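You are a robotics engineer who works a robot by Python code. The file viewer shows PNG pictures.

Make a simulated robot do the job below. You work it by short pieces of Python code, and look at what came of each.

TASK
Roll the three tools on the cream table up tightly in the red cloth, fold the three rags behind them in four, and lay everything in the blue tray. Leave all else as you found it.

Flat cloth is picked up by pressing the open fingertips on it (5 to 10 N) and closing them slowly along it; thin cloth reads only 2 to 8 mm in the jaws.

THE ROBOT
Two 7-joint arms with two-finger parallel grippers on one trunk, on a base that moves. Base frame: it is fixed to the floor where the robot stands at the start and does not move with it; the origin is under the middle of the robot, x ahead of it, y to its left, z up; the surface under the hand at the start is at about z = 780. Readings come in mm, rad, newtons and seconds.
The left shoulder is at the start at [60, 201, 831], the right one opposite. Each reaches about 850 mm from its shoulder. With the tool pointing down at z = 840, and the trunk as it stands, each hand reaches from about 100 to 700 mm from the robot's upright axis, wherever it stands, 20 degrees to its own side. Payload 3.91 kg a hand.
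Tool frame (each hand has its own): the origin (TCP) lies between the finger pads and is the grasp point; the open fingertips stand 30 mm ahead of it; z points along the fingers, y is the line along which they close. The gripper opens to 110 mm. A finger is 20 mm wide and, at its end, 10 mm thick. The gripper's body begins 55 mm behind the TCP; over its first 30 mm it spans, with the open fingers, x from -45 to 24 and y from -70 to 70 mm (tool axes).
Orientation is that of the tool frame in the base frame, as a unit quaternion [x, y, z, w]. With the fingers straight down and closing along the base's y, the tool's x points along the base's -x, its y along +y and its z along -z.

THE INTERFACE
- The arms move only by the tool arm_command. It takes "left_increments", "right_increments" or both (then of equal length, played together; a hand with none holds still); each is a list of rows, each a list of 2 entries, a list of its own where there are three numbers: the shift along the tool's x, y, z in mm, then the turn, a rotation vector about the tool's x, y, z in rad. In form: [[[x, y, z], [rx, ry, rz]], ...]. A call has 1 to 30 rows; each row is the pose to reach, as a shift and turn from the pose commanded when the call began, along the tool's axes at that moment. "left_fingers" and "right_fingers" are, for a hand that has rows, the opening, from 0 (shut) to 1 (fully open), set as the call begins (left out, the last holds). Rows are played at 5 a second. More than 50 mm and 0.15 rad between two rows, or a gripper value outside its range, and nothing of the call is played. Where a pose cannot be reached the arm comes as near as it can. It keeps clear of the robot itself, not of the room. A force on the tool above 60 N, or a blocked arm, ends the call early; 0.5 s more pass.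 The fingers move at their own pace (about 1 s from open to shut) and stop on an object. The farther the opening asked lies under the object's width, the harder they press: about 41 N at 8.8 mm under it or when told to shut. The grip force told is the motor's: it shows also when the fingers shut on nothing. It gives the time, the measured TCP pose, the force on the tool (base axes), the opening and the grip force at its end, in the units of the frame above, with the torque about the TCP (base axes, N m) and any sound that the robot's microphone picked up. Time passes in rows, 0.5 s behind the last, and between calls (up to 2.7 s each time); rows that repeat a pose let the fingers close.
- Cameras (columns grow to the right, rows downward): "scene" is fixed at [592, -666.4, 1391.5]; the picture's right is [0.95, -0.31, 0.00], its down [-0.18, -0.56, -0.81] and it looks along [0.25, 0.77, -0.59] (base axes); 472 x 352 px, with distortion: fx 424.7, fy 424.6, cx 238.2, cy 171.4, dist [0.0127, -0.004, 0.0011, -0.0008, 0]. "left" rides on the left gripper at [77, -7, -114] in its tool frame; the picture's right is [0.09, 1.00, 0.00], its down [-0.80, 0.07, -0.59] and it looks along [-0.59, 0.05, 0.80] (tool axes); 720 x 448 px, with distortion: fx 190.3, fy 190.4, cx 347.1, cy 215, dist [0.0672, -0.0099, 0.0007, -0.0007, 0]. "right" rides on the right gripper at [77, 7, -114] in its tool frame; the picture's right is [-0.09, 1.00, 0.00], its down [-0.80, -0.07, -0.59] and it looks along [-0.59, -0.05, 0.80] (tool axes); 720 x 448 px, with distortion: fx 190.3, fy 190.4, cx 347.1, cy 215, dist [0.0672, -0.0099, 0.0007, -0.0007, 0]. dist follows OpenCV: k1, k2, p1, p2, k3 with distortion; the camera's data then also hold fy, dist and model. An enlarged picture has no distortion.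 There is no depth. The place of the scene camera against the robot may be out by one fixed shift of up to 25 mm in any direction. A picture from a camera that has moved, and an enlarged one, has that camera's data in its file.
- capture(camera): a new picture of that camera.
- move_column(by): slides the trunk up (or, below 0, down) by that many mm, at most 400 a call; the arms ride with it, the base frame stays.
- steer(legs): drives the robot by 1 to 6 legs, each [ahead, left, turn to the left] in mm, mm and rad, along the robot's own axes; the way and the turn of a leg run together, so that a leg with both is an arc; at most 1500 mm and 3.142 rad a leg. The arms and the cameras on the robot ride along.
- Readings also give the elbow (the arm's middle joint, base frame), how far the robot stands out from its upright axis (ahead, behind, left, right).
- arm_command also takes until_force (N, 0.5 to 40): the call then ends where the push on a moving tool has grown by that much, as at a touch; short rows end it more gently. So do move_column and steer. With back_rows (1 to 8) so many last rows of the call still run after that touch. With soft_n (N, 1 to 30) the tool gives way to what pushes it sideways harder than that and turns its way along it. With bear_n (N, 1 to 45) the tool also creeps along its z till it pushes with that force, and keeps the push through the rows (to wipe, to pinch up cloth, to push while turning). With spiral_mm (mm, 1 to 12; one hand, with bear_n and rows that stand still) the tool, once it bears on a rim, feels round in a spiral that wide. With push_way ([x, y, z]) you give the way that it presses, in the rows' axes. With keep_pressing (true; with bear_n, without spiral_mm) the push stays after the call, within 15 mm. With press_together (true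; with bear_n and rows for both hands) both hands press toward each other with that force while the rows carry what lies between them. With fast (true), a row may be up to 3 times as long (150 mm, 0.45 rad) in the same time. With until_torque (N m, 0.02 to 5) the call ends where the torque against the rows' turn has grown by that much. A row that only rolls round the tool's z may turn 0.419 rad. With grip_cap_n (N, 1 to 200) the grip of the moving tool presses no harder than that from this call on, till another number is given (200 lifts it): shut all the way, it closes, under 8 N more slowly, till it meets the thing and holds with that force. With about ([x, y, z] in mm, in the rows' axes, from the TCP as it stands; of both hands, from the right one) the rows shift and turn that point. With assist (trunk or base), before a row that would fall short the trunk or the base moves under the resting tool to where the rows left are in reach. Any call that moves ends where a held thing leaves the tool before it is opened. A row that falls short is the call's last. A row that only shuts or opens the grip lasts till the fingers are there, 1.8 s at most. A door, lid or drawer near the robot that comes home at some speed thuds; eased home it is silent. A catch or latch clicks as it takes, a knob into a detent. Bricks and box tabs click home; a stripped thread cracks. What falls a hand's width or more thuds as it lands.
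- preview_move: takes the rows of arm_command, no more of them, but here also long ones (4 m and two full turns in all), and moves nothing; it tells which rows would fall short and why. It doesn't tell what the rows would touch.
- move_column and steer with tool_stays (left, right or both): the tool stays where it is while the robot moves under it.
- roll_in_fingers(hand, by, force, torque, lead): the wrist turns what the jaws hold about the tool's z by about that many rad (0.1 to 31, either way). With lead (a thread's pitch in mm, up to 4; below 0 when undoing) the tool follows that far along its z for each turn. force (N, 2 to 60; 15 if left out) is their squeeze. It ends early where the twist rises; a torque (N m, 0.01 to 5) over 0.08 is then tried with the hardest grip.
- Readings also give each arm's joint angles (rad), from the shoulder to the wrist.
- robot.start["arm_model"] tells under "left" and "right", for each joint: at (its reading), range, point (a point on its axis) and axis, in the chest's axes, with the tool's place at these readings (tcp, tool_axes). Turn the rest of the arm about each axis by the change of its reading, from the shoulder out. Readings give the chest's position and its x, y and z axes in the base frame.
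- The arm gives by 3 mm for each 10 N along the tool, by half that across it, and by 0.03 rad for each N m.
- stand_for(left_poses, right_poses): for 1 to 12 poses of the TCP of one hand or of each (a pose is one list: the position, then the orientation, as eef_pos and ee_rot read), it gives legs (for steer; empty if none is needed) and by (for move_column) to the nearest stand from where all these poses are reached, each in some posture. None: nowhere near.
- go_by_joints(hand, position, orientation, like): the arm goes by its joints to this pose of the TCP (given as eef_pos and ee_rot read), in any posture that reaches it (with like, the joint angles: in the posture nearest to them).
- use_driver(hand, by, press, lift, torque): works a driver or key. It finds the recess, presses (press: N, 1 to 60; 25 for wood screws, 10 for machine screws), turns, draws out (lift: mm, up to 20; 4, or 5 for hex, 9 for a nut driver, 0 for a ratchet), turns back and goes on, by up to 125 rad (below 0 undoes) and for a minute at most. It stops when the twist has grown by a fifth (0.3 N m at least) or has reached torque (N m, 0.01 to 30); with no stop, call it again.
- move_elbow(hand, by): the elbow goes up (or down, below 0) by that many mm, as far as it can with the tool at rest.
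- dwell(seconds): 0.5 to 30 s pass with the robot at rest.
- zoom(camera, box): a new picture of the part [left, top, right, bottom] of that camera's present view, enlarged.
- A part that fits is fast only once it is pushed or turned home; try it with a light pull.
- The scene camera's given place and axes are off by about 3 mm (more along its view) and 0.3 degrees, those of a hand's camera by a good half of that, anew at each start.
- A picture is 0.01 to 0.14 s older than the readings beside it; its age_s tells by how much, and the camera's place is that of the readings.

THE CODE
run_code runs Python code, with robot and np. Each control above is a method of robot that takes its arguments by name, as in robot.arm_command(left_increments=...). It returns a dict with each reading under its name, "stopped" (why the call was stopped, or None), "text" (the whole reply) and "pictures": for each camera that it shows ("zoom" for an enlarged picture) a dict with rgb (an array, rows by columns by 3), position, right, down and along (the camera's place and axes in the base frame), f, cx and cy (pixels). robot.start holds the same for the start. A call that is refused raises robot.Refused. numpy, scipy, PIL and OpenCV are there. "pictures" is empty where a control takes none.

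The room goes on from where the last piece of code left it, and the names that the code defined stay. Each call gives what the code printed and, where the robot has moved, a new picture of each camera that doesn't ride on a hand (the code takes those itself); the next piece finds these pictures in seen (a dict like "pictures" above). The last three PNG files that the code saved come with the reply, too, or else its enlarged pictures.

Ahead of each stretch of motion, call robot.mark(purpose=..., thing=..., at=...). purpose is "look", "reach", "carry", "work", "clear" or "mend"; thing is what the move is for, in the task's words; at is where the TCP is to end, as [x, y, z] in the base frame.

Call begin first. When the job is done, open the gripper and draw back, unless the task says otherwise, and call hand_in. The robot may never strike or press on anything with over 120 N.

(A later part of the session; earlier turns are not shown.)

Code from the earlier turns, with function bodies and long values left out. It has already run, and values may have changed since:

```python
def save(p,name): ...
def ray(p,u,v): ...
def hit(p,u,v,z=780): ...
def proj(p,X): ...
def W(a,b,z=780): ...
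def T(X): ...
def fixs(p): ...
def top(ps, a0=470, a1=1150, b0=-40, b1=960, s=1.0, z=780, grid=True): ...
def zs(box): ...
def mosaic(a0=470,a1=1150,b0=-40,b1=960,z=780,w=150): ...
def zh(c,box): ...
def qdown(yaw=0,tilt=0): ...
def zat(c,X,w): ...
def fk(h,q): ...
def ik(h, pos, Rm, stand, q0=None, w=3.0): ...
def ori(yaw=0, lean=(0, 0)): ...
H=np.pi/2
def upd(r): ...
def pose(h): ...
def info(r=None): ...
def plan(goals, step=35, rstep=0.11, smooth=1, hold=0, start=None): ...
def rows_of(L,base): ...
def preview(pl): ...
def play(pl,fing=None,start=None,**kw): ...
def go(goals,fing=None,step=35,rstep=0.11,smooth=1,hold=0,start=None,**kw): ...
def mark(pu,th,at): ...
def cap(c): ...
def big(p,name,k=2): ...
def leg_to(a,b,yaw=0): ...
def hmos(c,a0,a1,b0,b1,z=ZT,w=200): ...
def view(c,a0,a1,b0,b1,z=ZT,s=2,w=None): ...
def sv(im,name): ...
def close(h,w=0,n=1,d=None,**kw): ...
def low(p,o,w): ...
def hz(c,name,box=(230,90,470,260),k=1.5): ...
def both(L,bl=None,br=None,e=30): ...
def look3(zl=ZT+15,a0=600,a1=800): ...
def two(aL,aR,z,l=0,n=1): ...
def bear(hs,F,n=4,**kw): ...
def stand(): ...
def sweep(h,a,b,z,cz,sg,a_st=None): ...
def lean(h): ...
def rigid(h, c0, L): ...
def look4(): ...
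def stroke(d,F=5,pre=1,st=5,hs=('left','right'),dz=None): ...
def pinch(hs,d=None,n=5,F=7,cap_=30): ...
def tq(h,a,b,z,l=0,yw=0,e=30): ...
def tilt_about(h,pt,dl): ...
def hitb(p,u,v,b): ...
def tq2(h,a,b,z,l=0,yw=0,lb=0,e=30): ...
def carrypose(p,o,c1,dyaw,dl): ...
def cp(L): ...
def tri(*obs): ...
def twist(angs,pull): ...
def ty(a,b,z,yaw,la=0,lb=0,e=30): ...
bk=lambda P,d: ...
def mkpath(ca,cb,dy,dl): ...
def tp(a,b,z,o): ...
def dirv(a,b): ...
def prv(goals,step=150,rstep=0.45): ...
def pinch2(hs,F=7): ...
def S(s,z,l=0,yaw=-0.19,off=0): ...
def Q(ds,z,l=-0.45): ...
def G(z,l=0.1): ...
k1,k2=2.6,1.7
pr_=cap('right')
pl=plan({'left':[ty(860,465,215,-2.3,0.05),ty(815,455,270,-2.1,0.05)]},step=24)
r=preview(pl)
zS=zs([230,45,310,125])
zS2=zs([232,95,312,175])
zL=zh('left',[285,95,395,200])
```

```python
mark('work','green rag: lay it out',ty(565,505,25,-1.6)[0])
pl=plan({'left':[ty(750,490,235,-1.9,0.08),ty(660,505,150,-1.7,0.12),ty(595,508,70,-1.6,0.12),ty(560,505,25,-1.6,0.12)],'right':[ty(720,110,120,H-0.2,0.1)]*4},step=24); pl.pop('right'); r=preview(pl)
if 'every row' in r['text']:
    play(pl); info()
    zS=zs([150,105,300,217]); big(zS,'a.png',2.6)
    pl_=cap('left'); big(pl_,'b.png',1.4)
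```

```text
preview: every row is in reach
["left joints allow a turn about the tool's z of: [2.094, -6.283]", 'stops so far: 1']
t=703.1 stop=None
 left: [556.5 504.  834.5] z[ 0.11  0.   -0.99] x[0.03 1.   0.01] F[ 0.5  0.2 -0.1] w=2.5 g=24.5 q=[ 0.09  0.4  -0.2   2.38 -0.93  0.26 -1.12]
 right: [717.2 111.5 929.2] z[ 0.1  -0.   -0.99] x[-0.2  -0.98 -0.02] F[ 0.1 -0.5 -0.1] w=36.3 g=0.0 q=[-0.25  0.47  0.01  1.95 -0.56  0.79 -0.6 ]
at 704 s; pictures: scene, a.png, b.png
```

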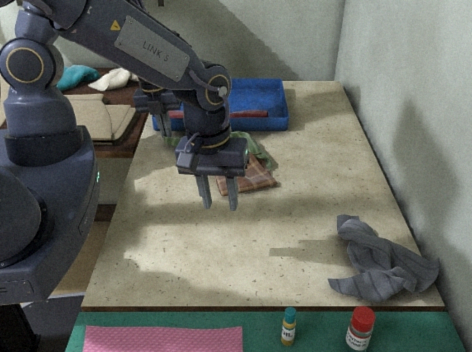

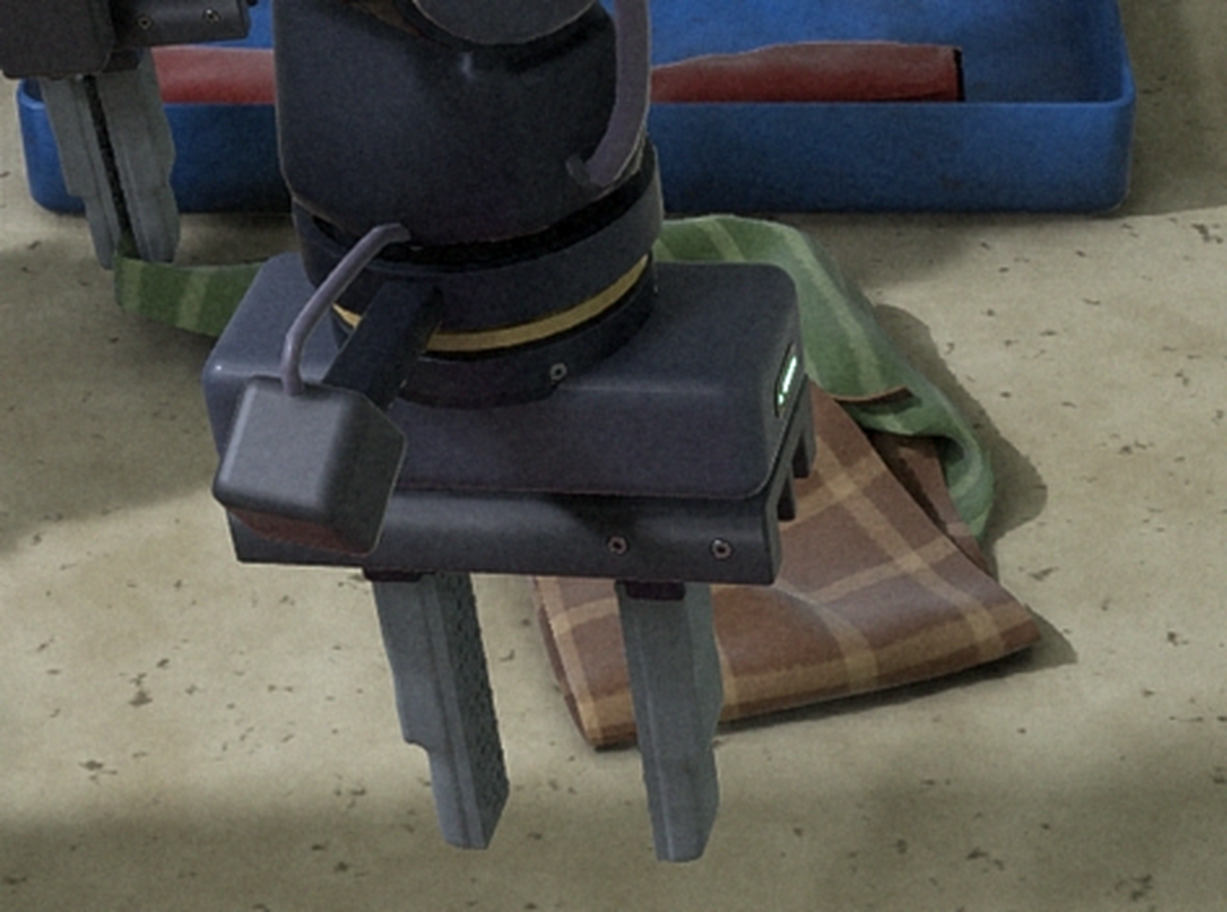

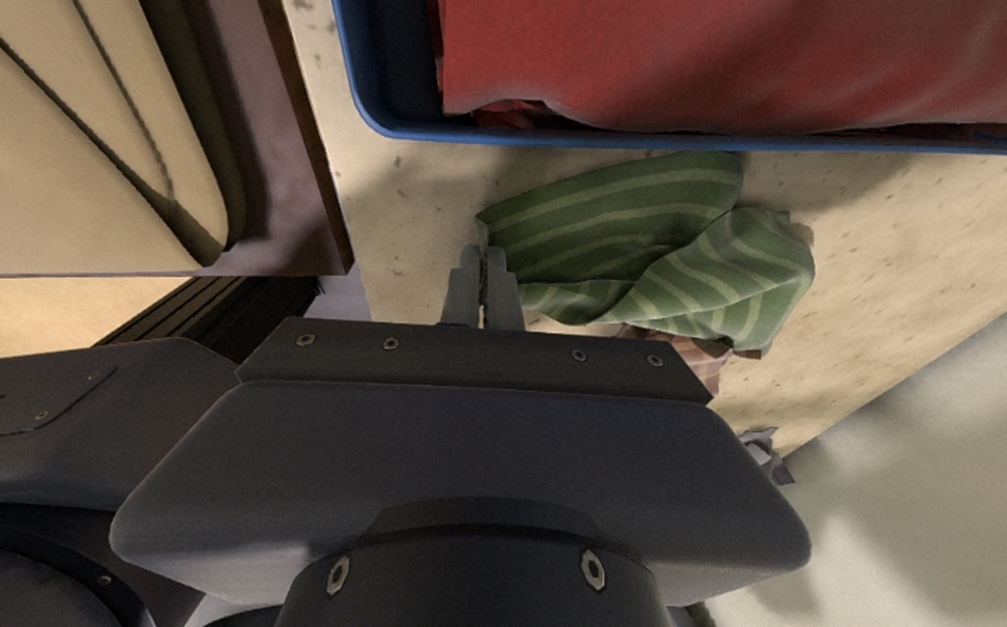

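```python
zL=zh('left',[340,90,610,270]); big(zL,'b.png',1.7)
Pr=ty(775,505,110,1.2,0.12,0.15)
mark('reach','second corner of the green rag',Pr[0])
pl=plan({'right':[ty(750,320,130,1.3,0.1,0.05),Pr]},step=40); r=preview(pl)
if 'every row' in r['text']:
    play(pl,fing={'right':46}); info()
    im=view('right',620,880,340,600,s=4); sv(im,'c.png')
    zS=zs([165,115,295,212]); big(zS,'a.png',2.6)
```

```text
preview: every row is in reach
["right joints allow a turn about the tool's z of: [3.491, -2.967]", 'stops so far: 1']
t=707.3 stop=None
 left: [556.8 504.6 834.7] z[ 0.12 -0.   -0.99] x[0.03 1.   0.  ] F[ 0.2  0.2 -0.1] w=2.5 g=24.6 q=[ 0.09  0.4  -0.2   2.38 -0.93  0.27 -1.12]
 right: [771.3 500.5 920. ] z[ 0.12  0.15 -0.98] x[-0.35 -0.92 -0.18] F[-0.1 -0.8  0.2] w=46.2 g=0.1 q=[-0.72  1.33  0.11  0.73 -0.4   1.16 -0.19]
at 707 s; pictures: scene, b.png, c.png, a.png
```

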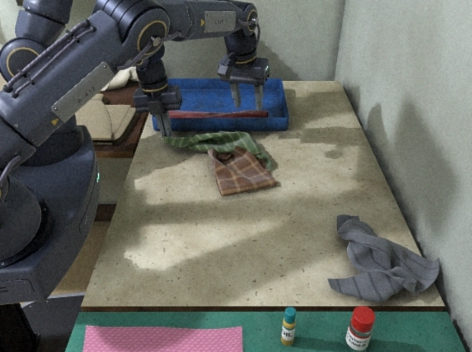

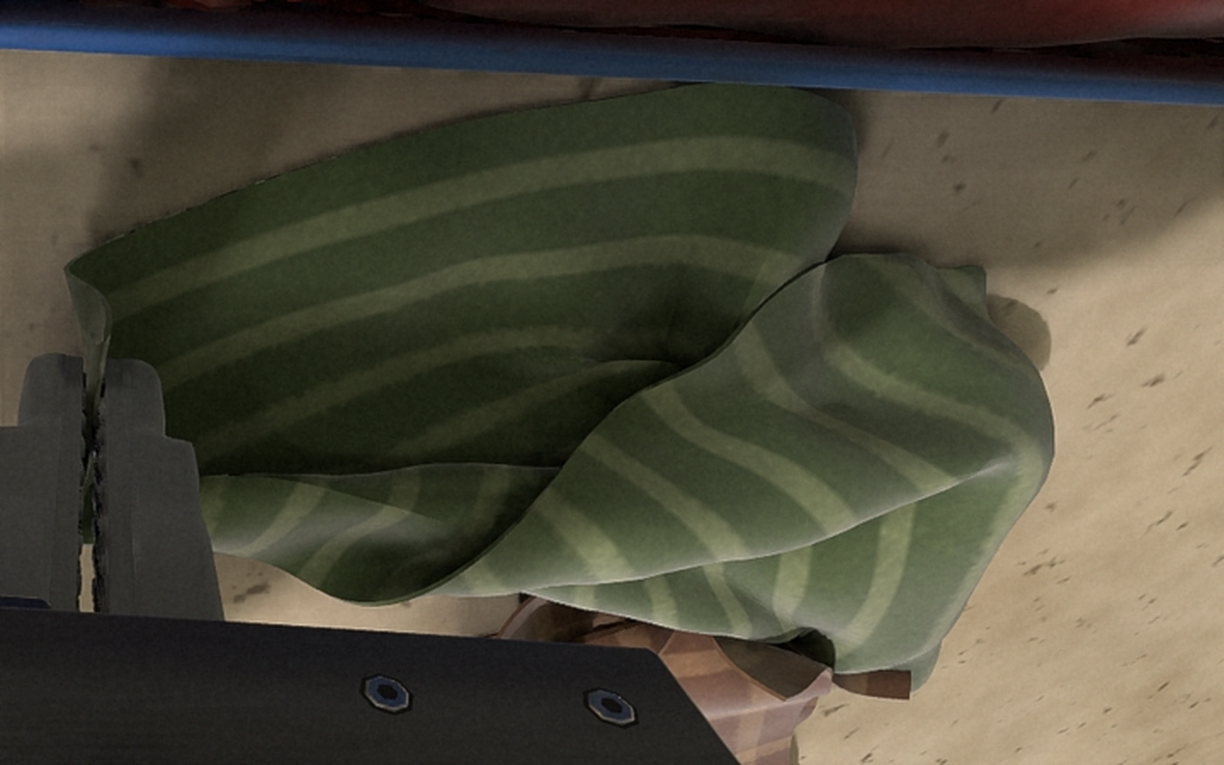

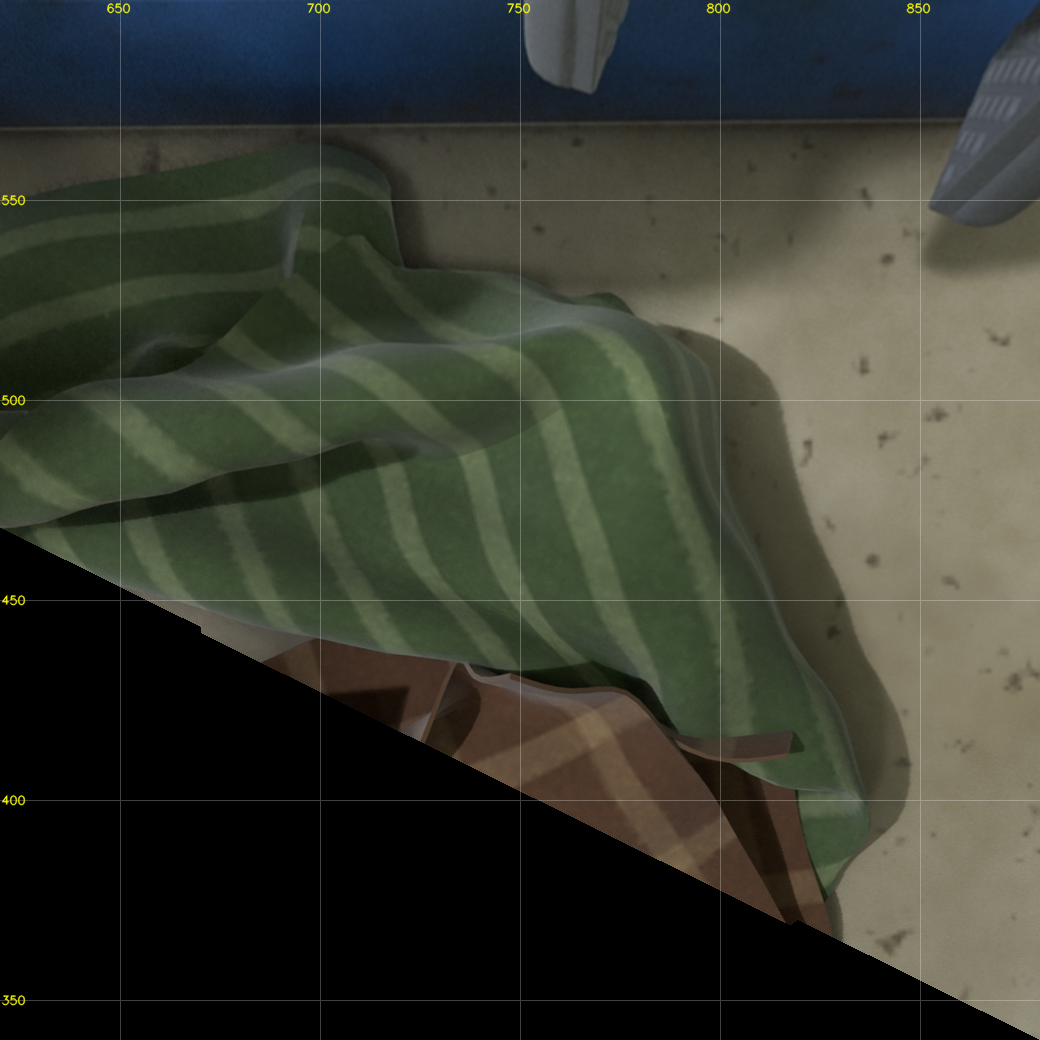

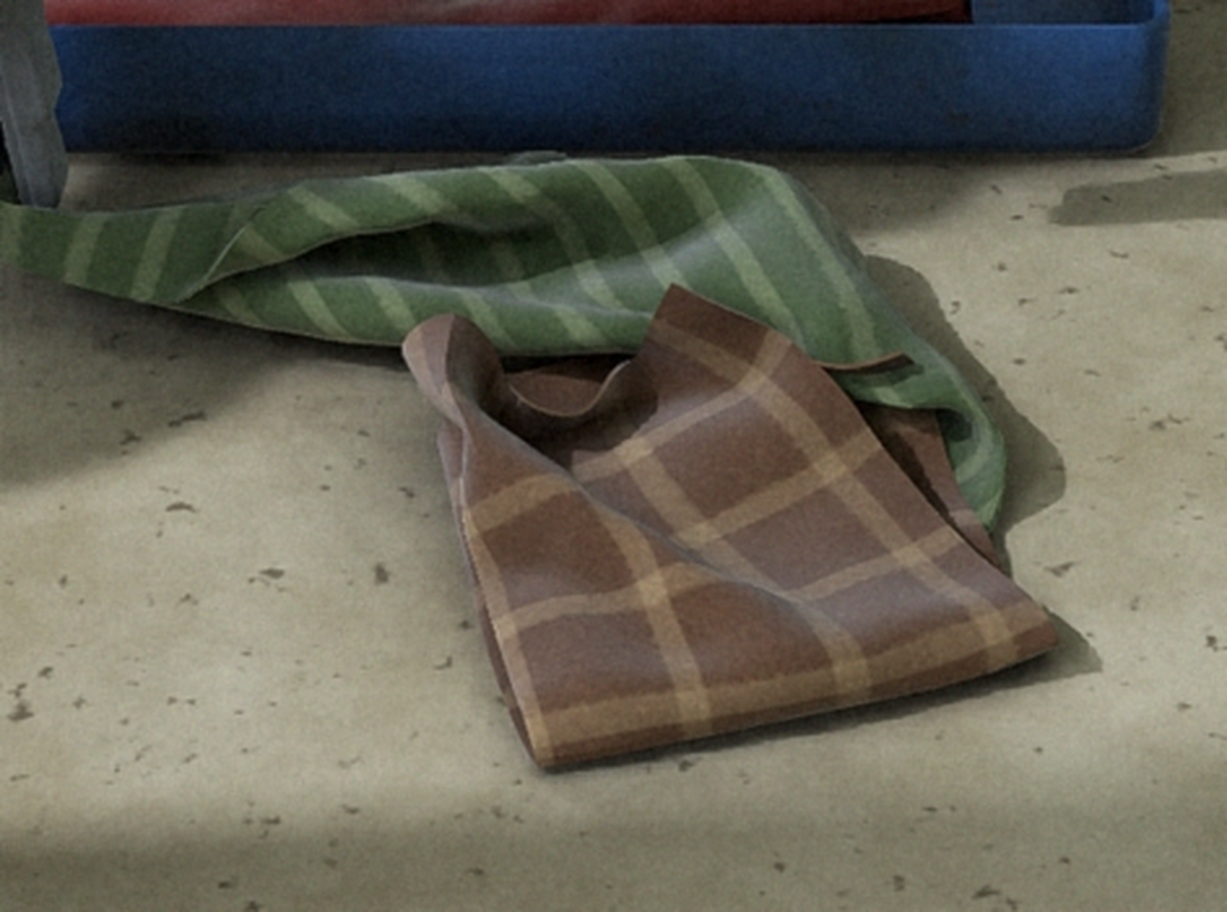

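```python
pr_=cap('right'); uv=proj(pr_,W(770,480,800)); print(uv)
zR=zh('right',[uv[0]-90,uv[1]-75,uv[0]+90,uv[1]+55]); big(zR,'c.png',1.7)
zS=zs([215,122,285,174]); big(zS,'a.png',2.6)
zL=zh('left',[480,120,600,270]); big(zL,'b.png',1.7)
```

```text
[345.14318169 114.13948876]
at 707 s; pictures: c.png, a.png, b.png
```

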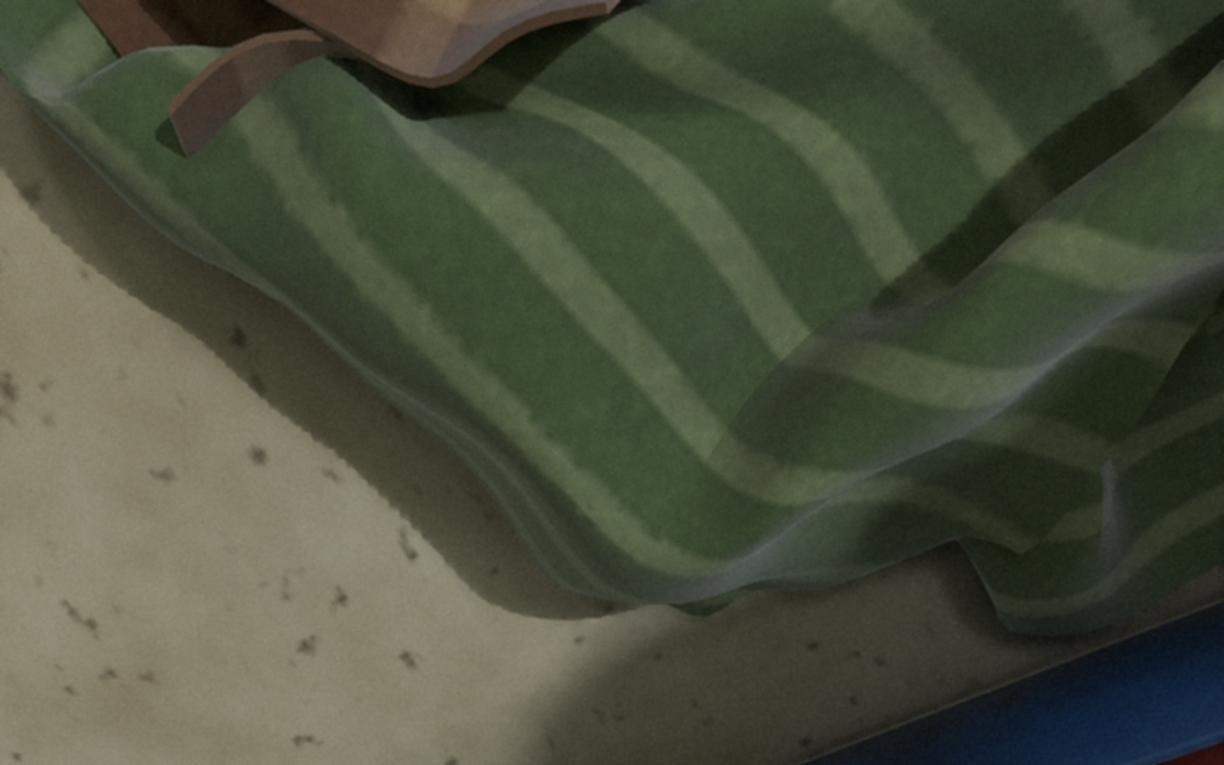

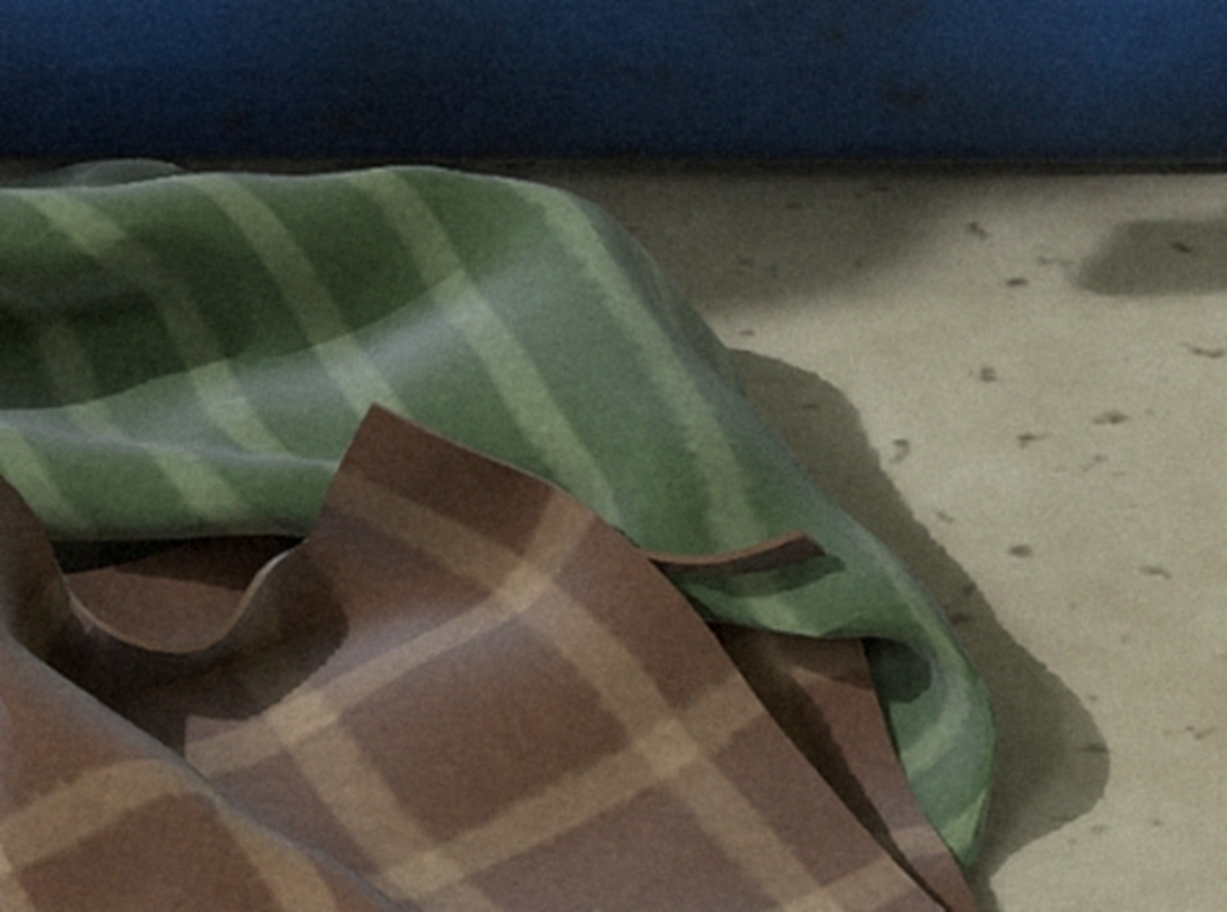

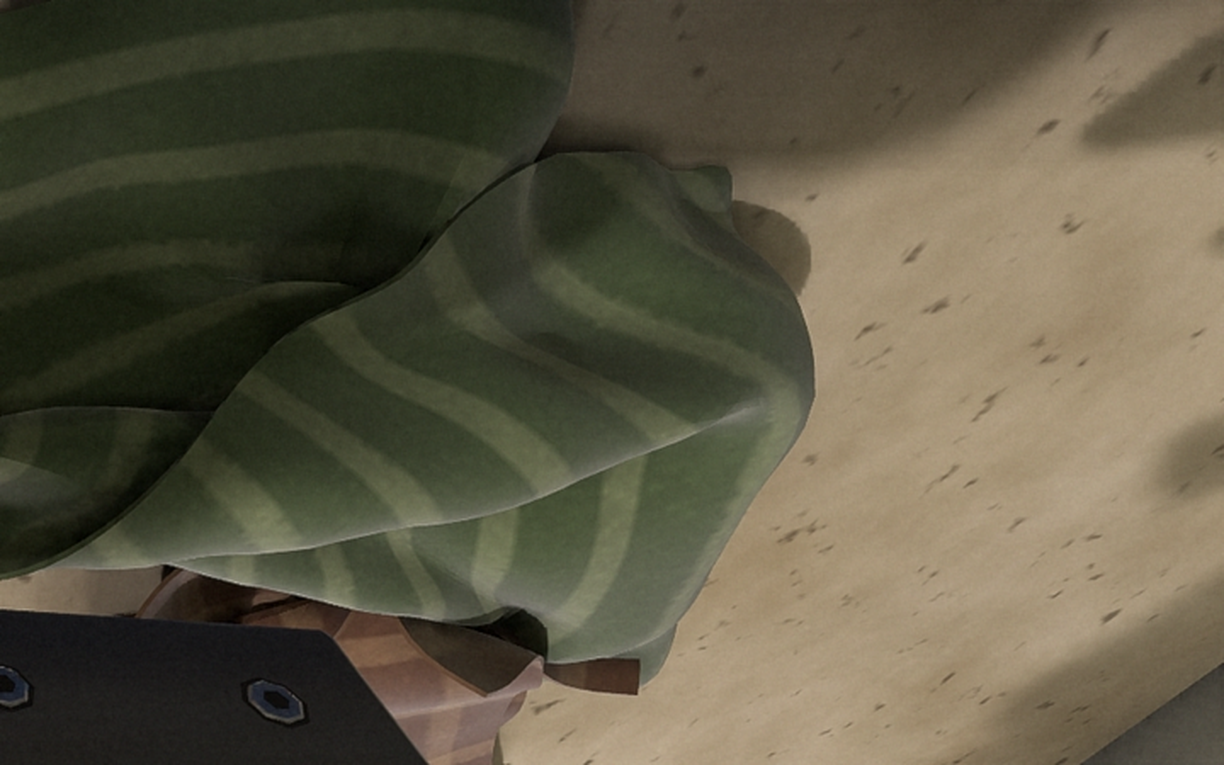

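```python
mark('work','green rag: spread its free side',ty(560,505,10,0)[0])
pl=plan({'left':[ty(565,495,60,-1.4,0.1),ty(610,450,160,-0.8,0.05),ty(645,385,215,-0.2,0.0)],'right':[ty(800,400,150,1.0,0.1,0.1),ty(820,260,140,0.5,0.05,0.05),ty(825,170,120,0.2,0.05,0.05)]},step=30,rstep=0.13); r=preview(pl)
if 'every row' in r['text']:
    play(pl); info()
    zS=zs([150,60,300,210]); big(zS,'a.png',2.6)
    pl_=cap('left'); big(pl_,'b.png',1.4)
```

```text
preview: every row is in reach
["left joints allow a turn about the tool's z of: [3.316, -2.967]", "right joints allow a turn about the tool's z of: [3.491, -3.665]", 'stops so far: 1']
t=711.5 stop=None
 left: [ 644.8  384.4 1025.3] z[-0.  0. -1.] x[-0.98  0.2   0.  ] F[ 0.1  0.3 -0.4] w=2.5 g=24.7 q=[-0.36  0.27  0.01  1.87 -0.36  1.15  0.22]
 right: [824.  168.3 928.7] z[ 0.05  0.05 -1.  ] x[-0.98 -0.2  -0.06] F[-1.5 -3.9 -1.9] w=46.2 g=0.1 q=[-0.35  0.78 -0.15  1.44 -0.25  0.96  0.29]
at 712 s; pictures: scene, a.png, b.png
```

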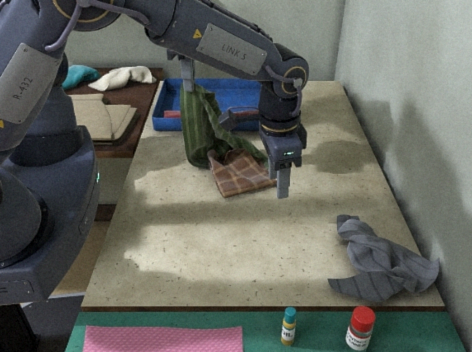

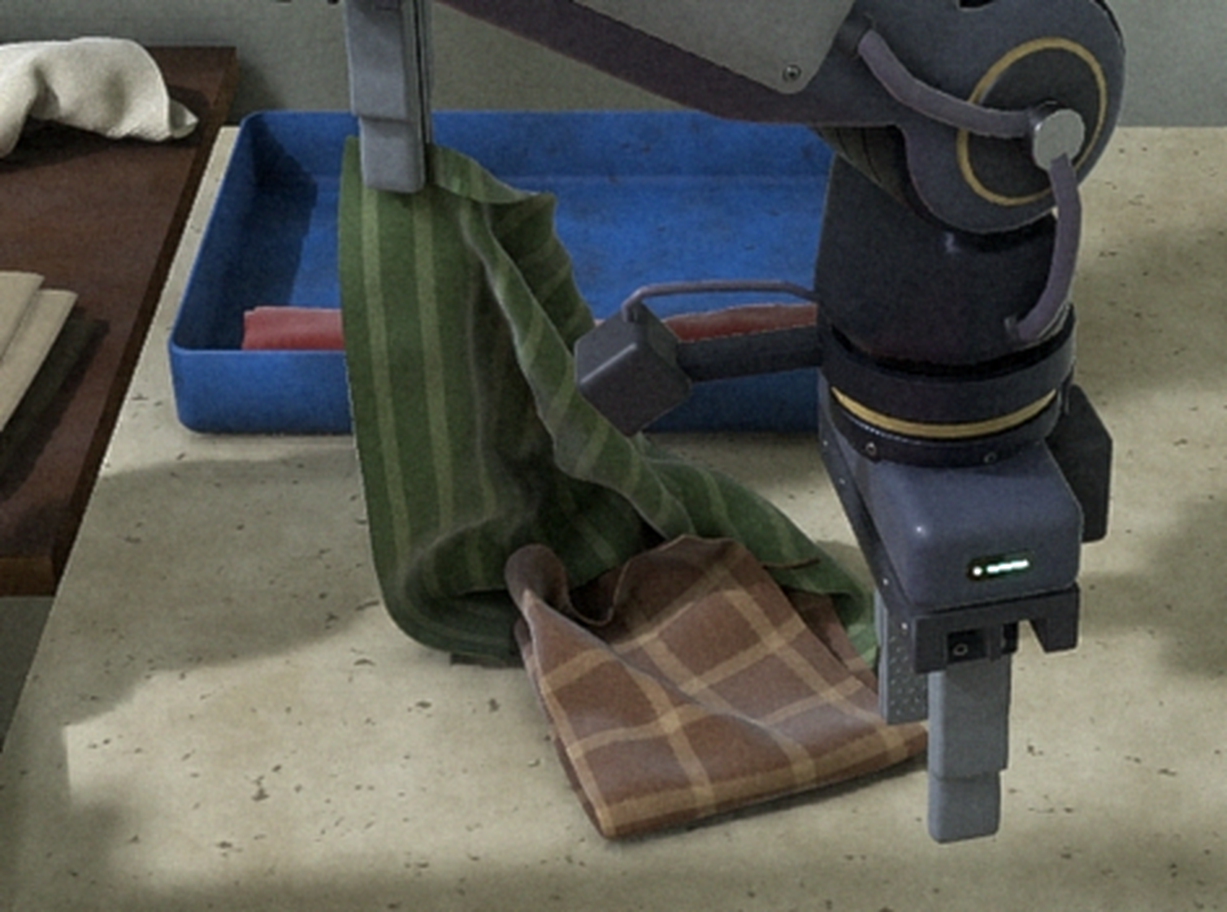

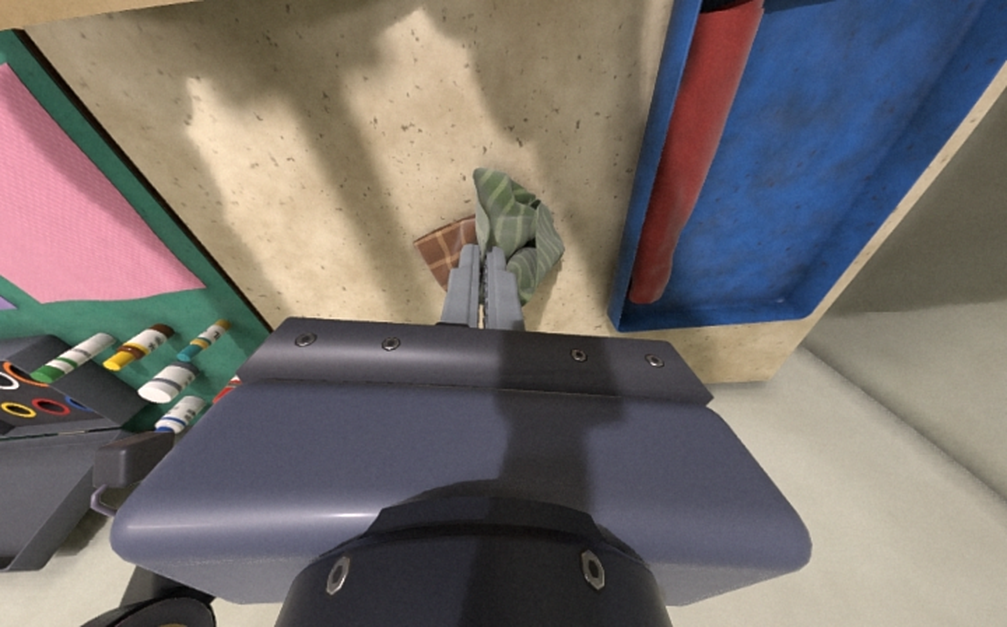

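```python
zS=zs([180,128,240,173]); big(zS,'a.png',2.4)
zL=zh('left',[300,110,410,220]); big(zL,'b.png',1.7)
pr_=cap('right'); big(pr_,'c.png',1.4)
```

```text
at 712 s; pictures: a.png, b.png, c.png
```

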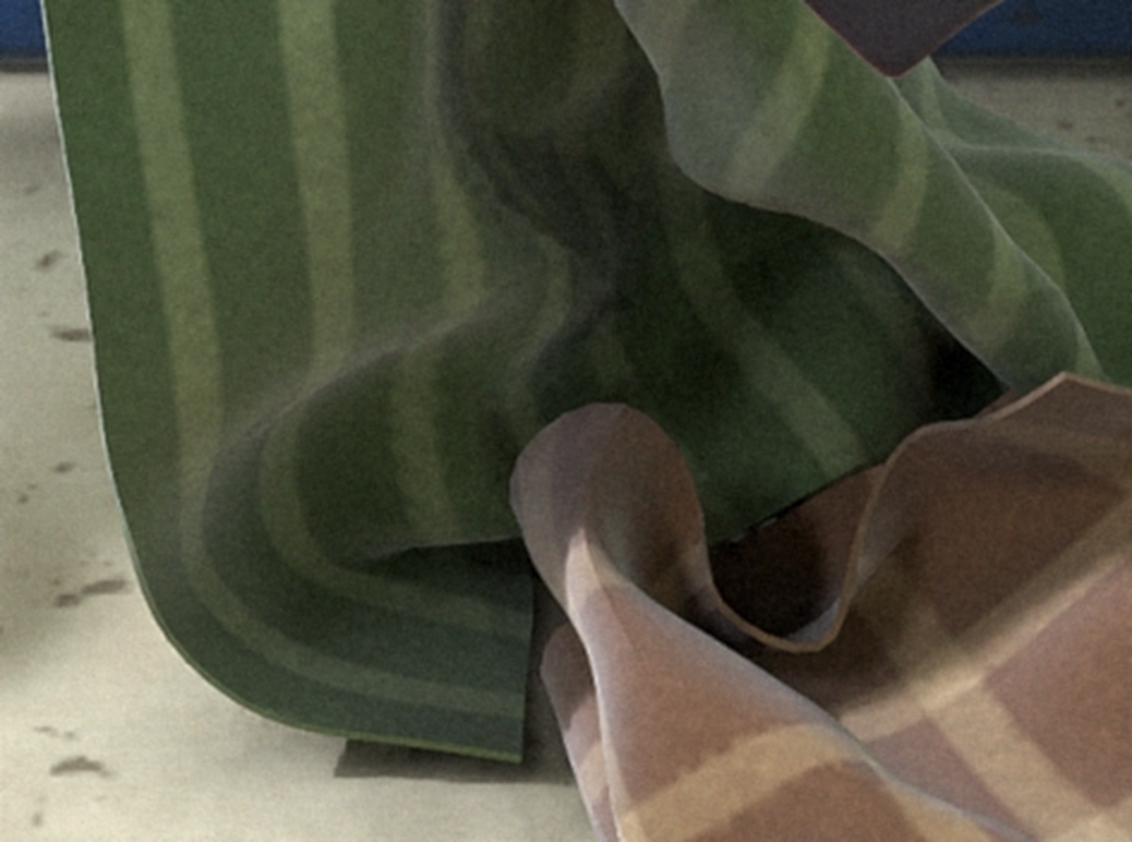

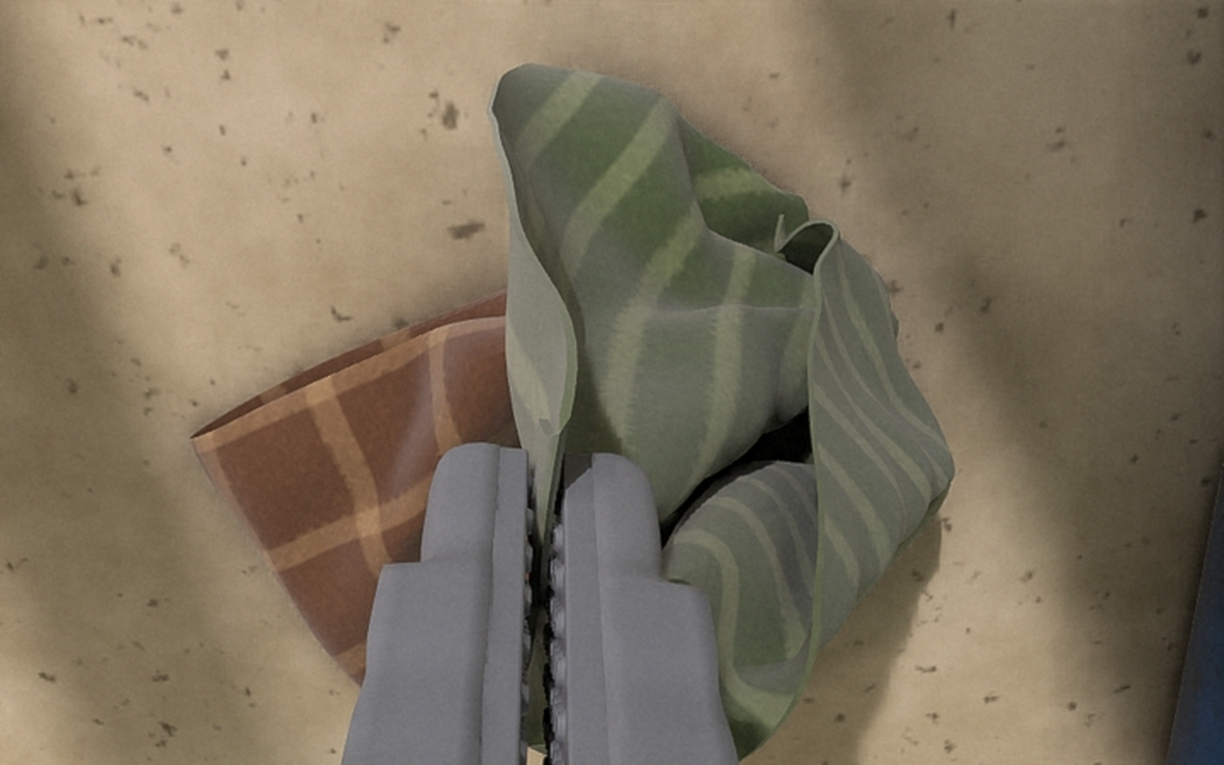

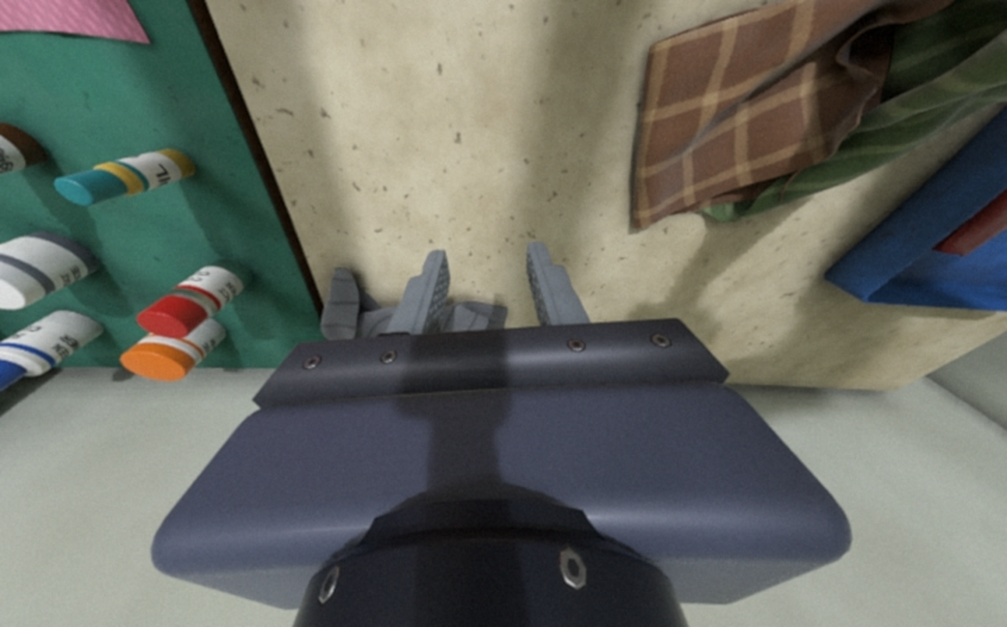

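```python
c1=T(hit(pr_,655/1.4,42/1.4)); c2=T(hit(pr_,636/1.4,230/1.4)); print(c1,c2)
mark('reach','closed edge of the brown rag',ty(795,350,4,0.22)[0])
pl=plan({'right':[ty(812,280,90,0.22),ty(796,346,45,0.22)],'left':[ty(630,400,208,-0.15),ty(615,415,200,-0.1)]},step=30); r=preview(pl)
if 'every row' in r['text']:
    play(pl,fing={'right':42}); info()
    im=view('right',690,870,280,440,s=5); sv(im,'c.png')
    zS=zs([180,128,290,210]); big(zS,'a.png',2.4)
```

```text
[714.29728188 279.43415557 780.        ] [845.95235341 334.92736329 780.        ]
preview: every row is in reach
["left joints allow a turn about the tool's z of: [3.316, -2.793]", "right joints allow a turn about the tool's z of: [2.967, -3.84]", 'stops so far: 1']
t=714.5 stop=None
 left: [ 614.7  415.3 1009.4] z[ 0. -0. -1.] x[-1.   0.1 -0. ] F[ 0.   0.2 -0.4] w=2.5 g=24.3 q=[-0.32  0.18 -0.04  2.   -0.38  1.09  0.26]
 right: [795.7 346.3 855.1] z[-0.  0. -1.] x[-0.98 -0.22  0.  ] F[-1.3 -3.9 -2. ] w=42.2 g=0.1 q=[-0.58  1.18 -0.12  1.11 -0.22  1.03  0.55]
at 714 s; pictures: scene, c.png, a.png
```

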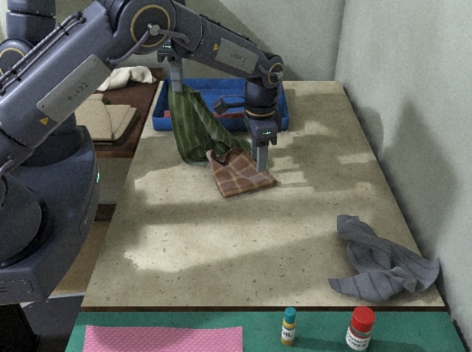

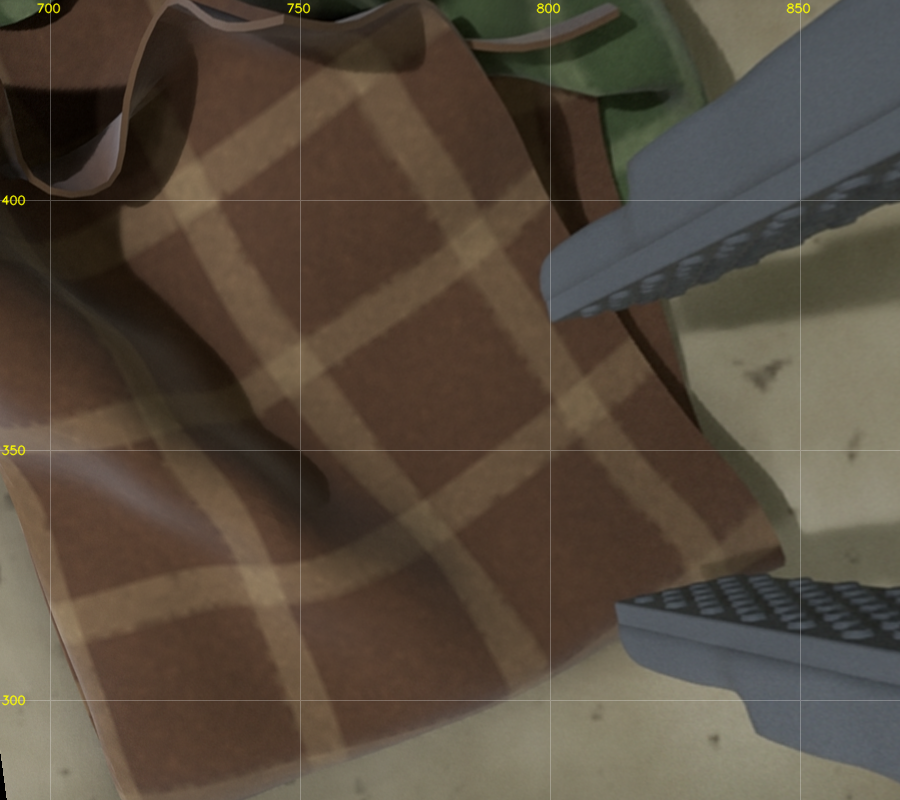

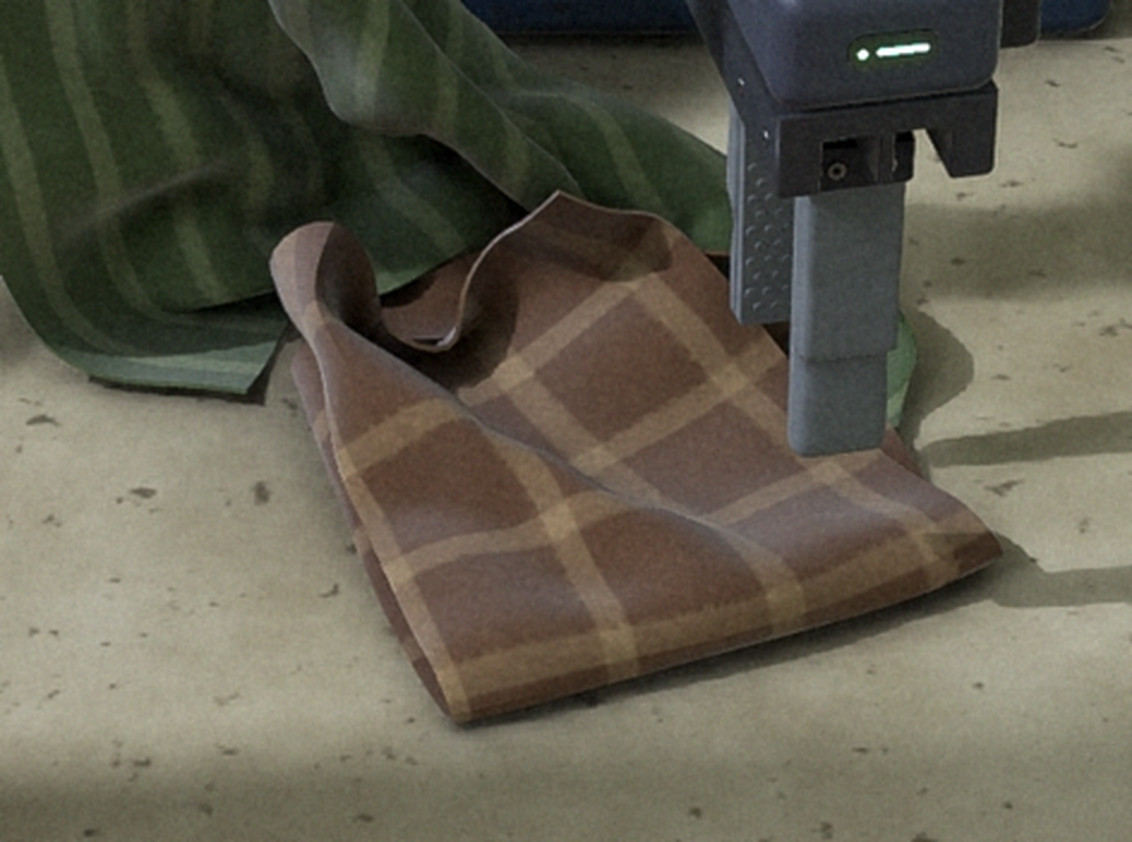

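```python
pl=plan({'right':[ty(791,324,35,0.36),ty(790,321,6,0.38)]},step=18); r=preview(pl)
if 'every row' in r['text']:
    play(pl); bear(['right'],6,n=4)
    pinch(['right'],n=6,F=6,cap_=20); info()
    zS=zs([180,128,290,210]); big(zS,'a.png',2.4)
    z=zh('right',[230,60,470,250]); big(z,'c.png',1.3)
```

```text
preview: every row is in reach
["right joints allow a turn about the tool's z of: [3.142, -3.84]", 'stops so far: 1']
t=720.4 stop=None
 left: [ 614.7  415.  1009.4] z[ 0. -0. -1.] x[-1.   0.1 -0. ] F[ 0.  -0.1 -0.5] w=2.5 g=24.1 q=[-0.32  0.18 -0.04  2.   -0.38  1.09  0.26]
 right: [791.  320.8 816. ] z[-0.  0. -1.] x[-0.93 -0.37  0.  ] F[-1.5 -3.8  4.3] w=6.7 g=21.3 q=[-0.52  1.19 -0.1   1.22 -0.26  0.92  0.4 ]
at 720 s; pictures: scene, a.png, c.png
```

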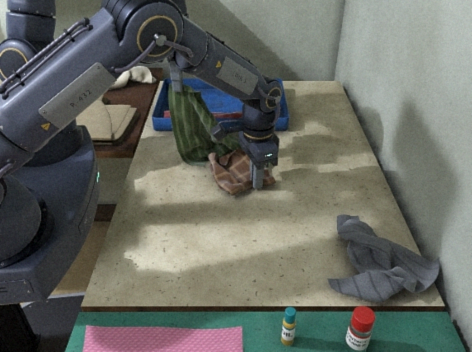

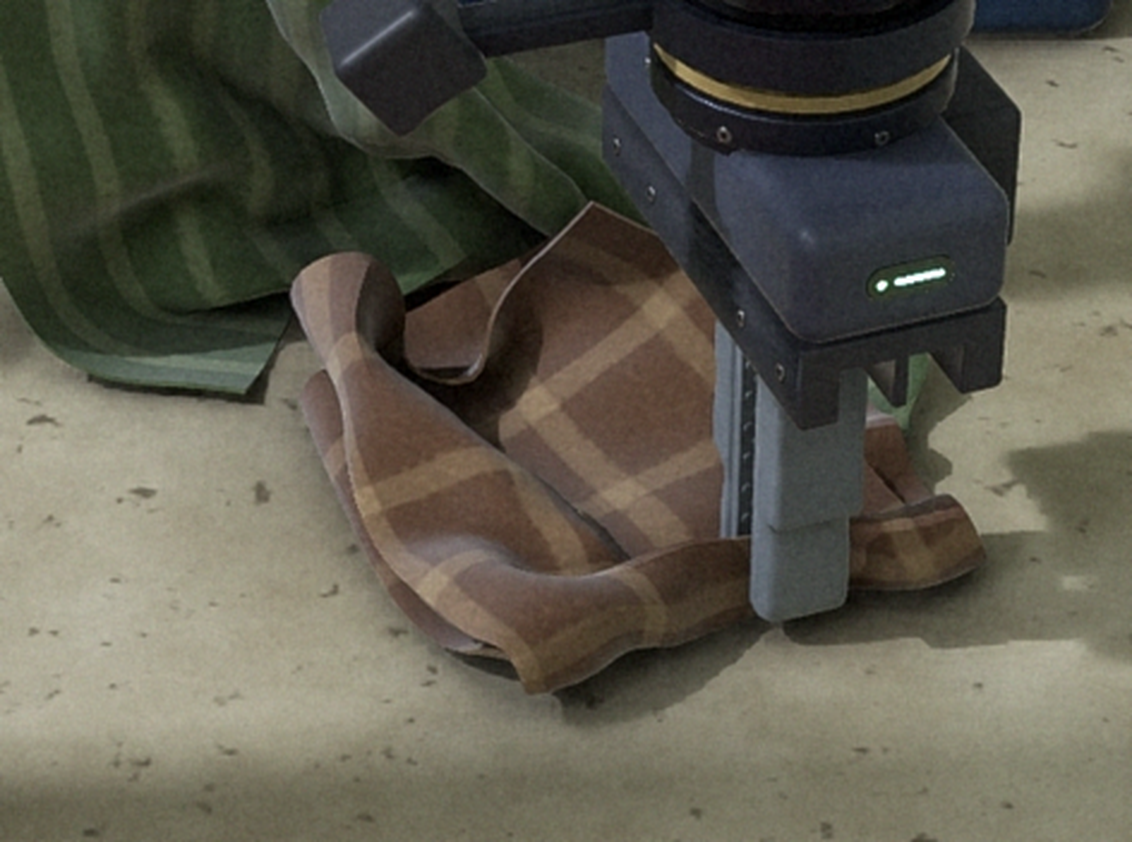

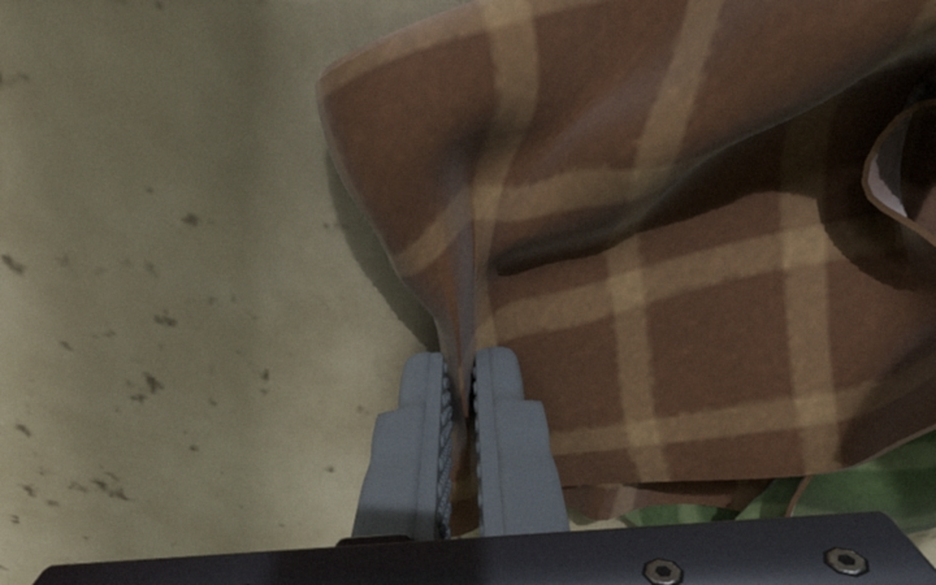

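```python
mark('work','green rag: spread its free side',ty(590,425,8,0)[0])
g={'right':[ty(797,295,14,0.3,0,0.1),ty(808,240,16,0.15,0,0.2),ty(815,185,16,0.05,0,0.25)],'left':[ty(618,385,205,-0.05),ty(620,305,215,0),ty(618,225,205,0)]}
pl=plan(g,step=28); r=preview(pl)
if 'every row' in r['text']:
    play(pl); info()
    zS=zs([150,90,310,240]); big(zS,'a.png',2.6)
    pl_=cap('left'); big(pl_,'b.png',1.4)
    pr_=cap('right'); big(pr_,'c.png',1.4)
```

```text
preview: every row is in reach
["left joints allow a turn about the tool's z of: [4.538, -2.793]", "right joints allow a turn about the tool's z of: [2.967, -3.84]", 'stops so far: 1']
t=723.4 stop=None
 left: [ 618.5  224.3 1015.7] z[ 0. -0. -1.] x[-1.  0. -0.] F[-0.1  0.4 -0.1] w=2.5 g=24.8 q=[-0.67  0.48  0.11  1.82 -0.34  1.12  0.84]
 right: [814.1 177.7 821.5] z[ 0.    0.24 -0.97] x[-1.   -0.05 -0.01] F[-1.9 -4.5 -1.9] w=6.3 g=19.8 q=[-0.14  0.93 -0.04  1.52 -0.12  0.67  0.28]
at 724 s; pictures: scene, a.png, b.png, c.png
```

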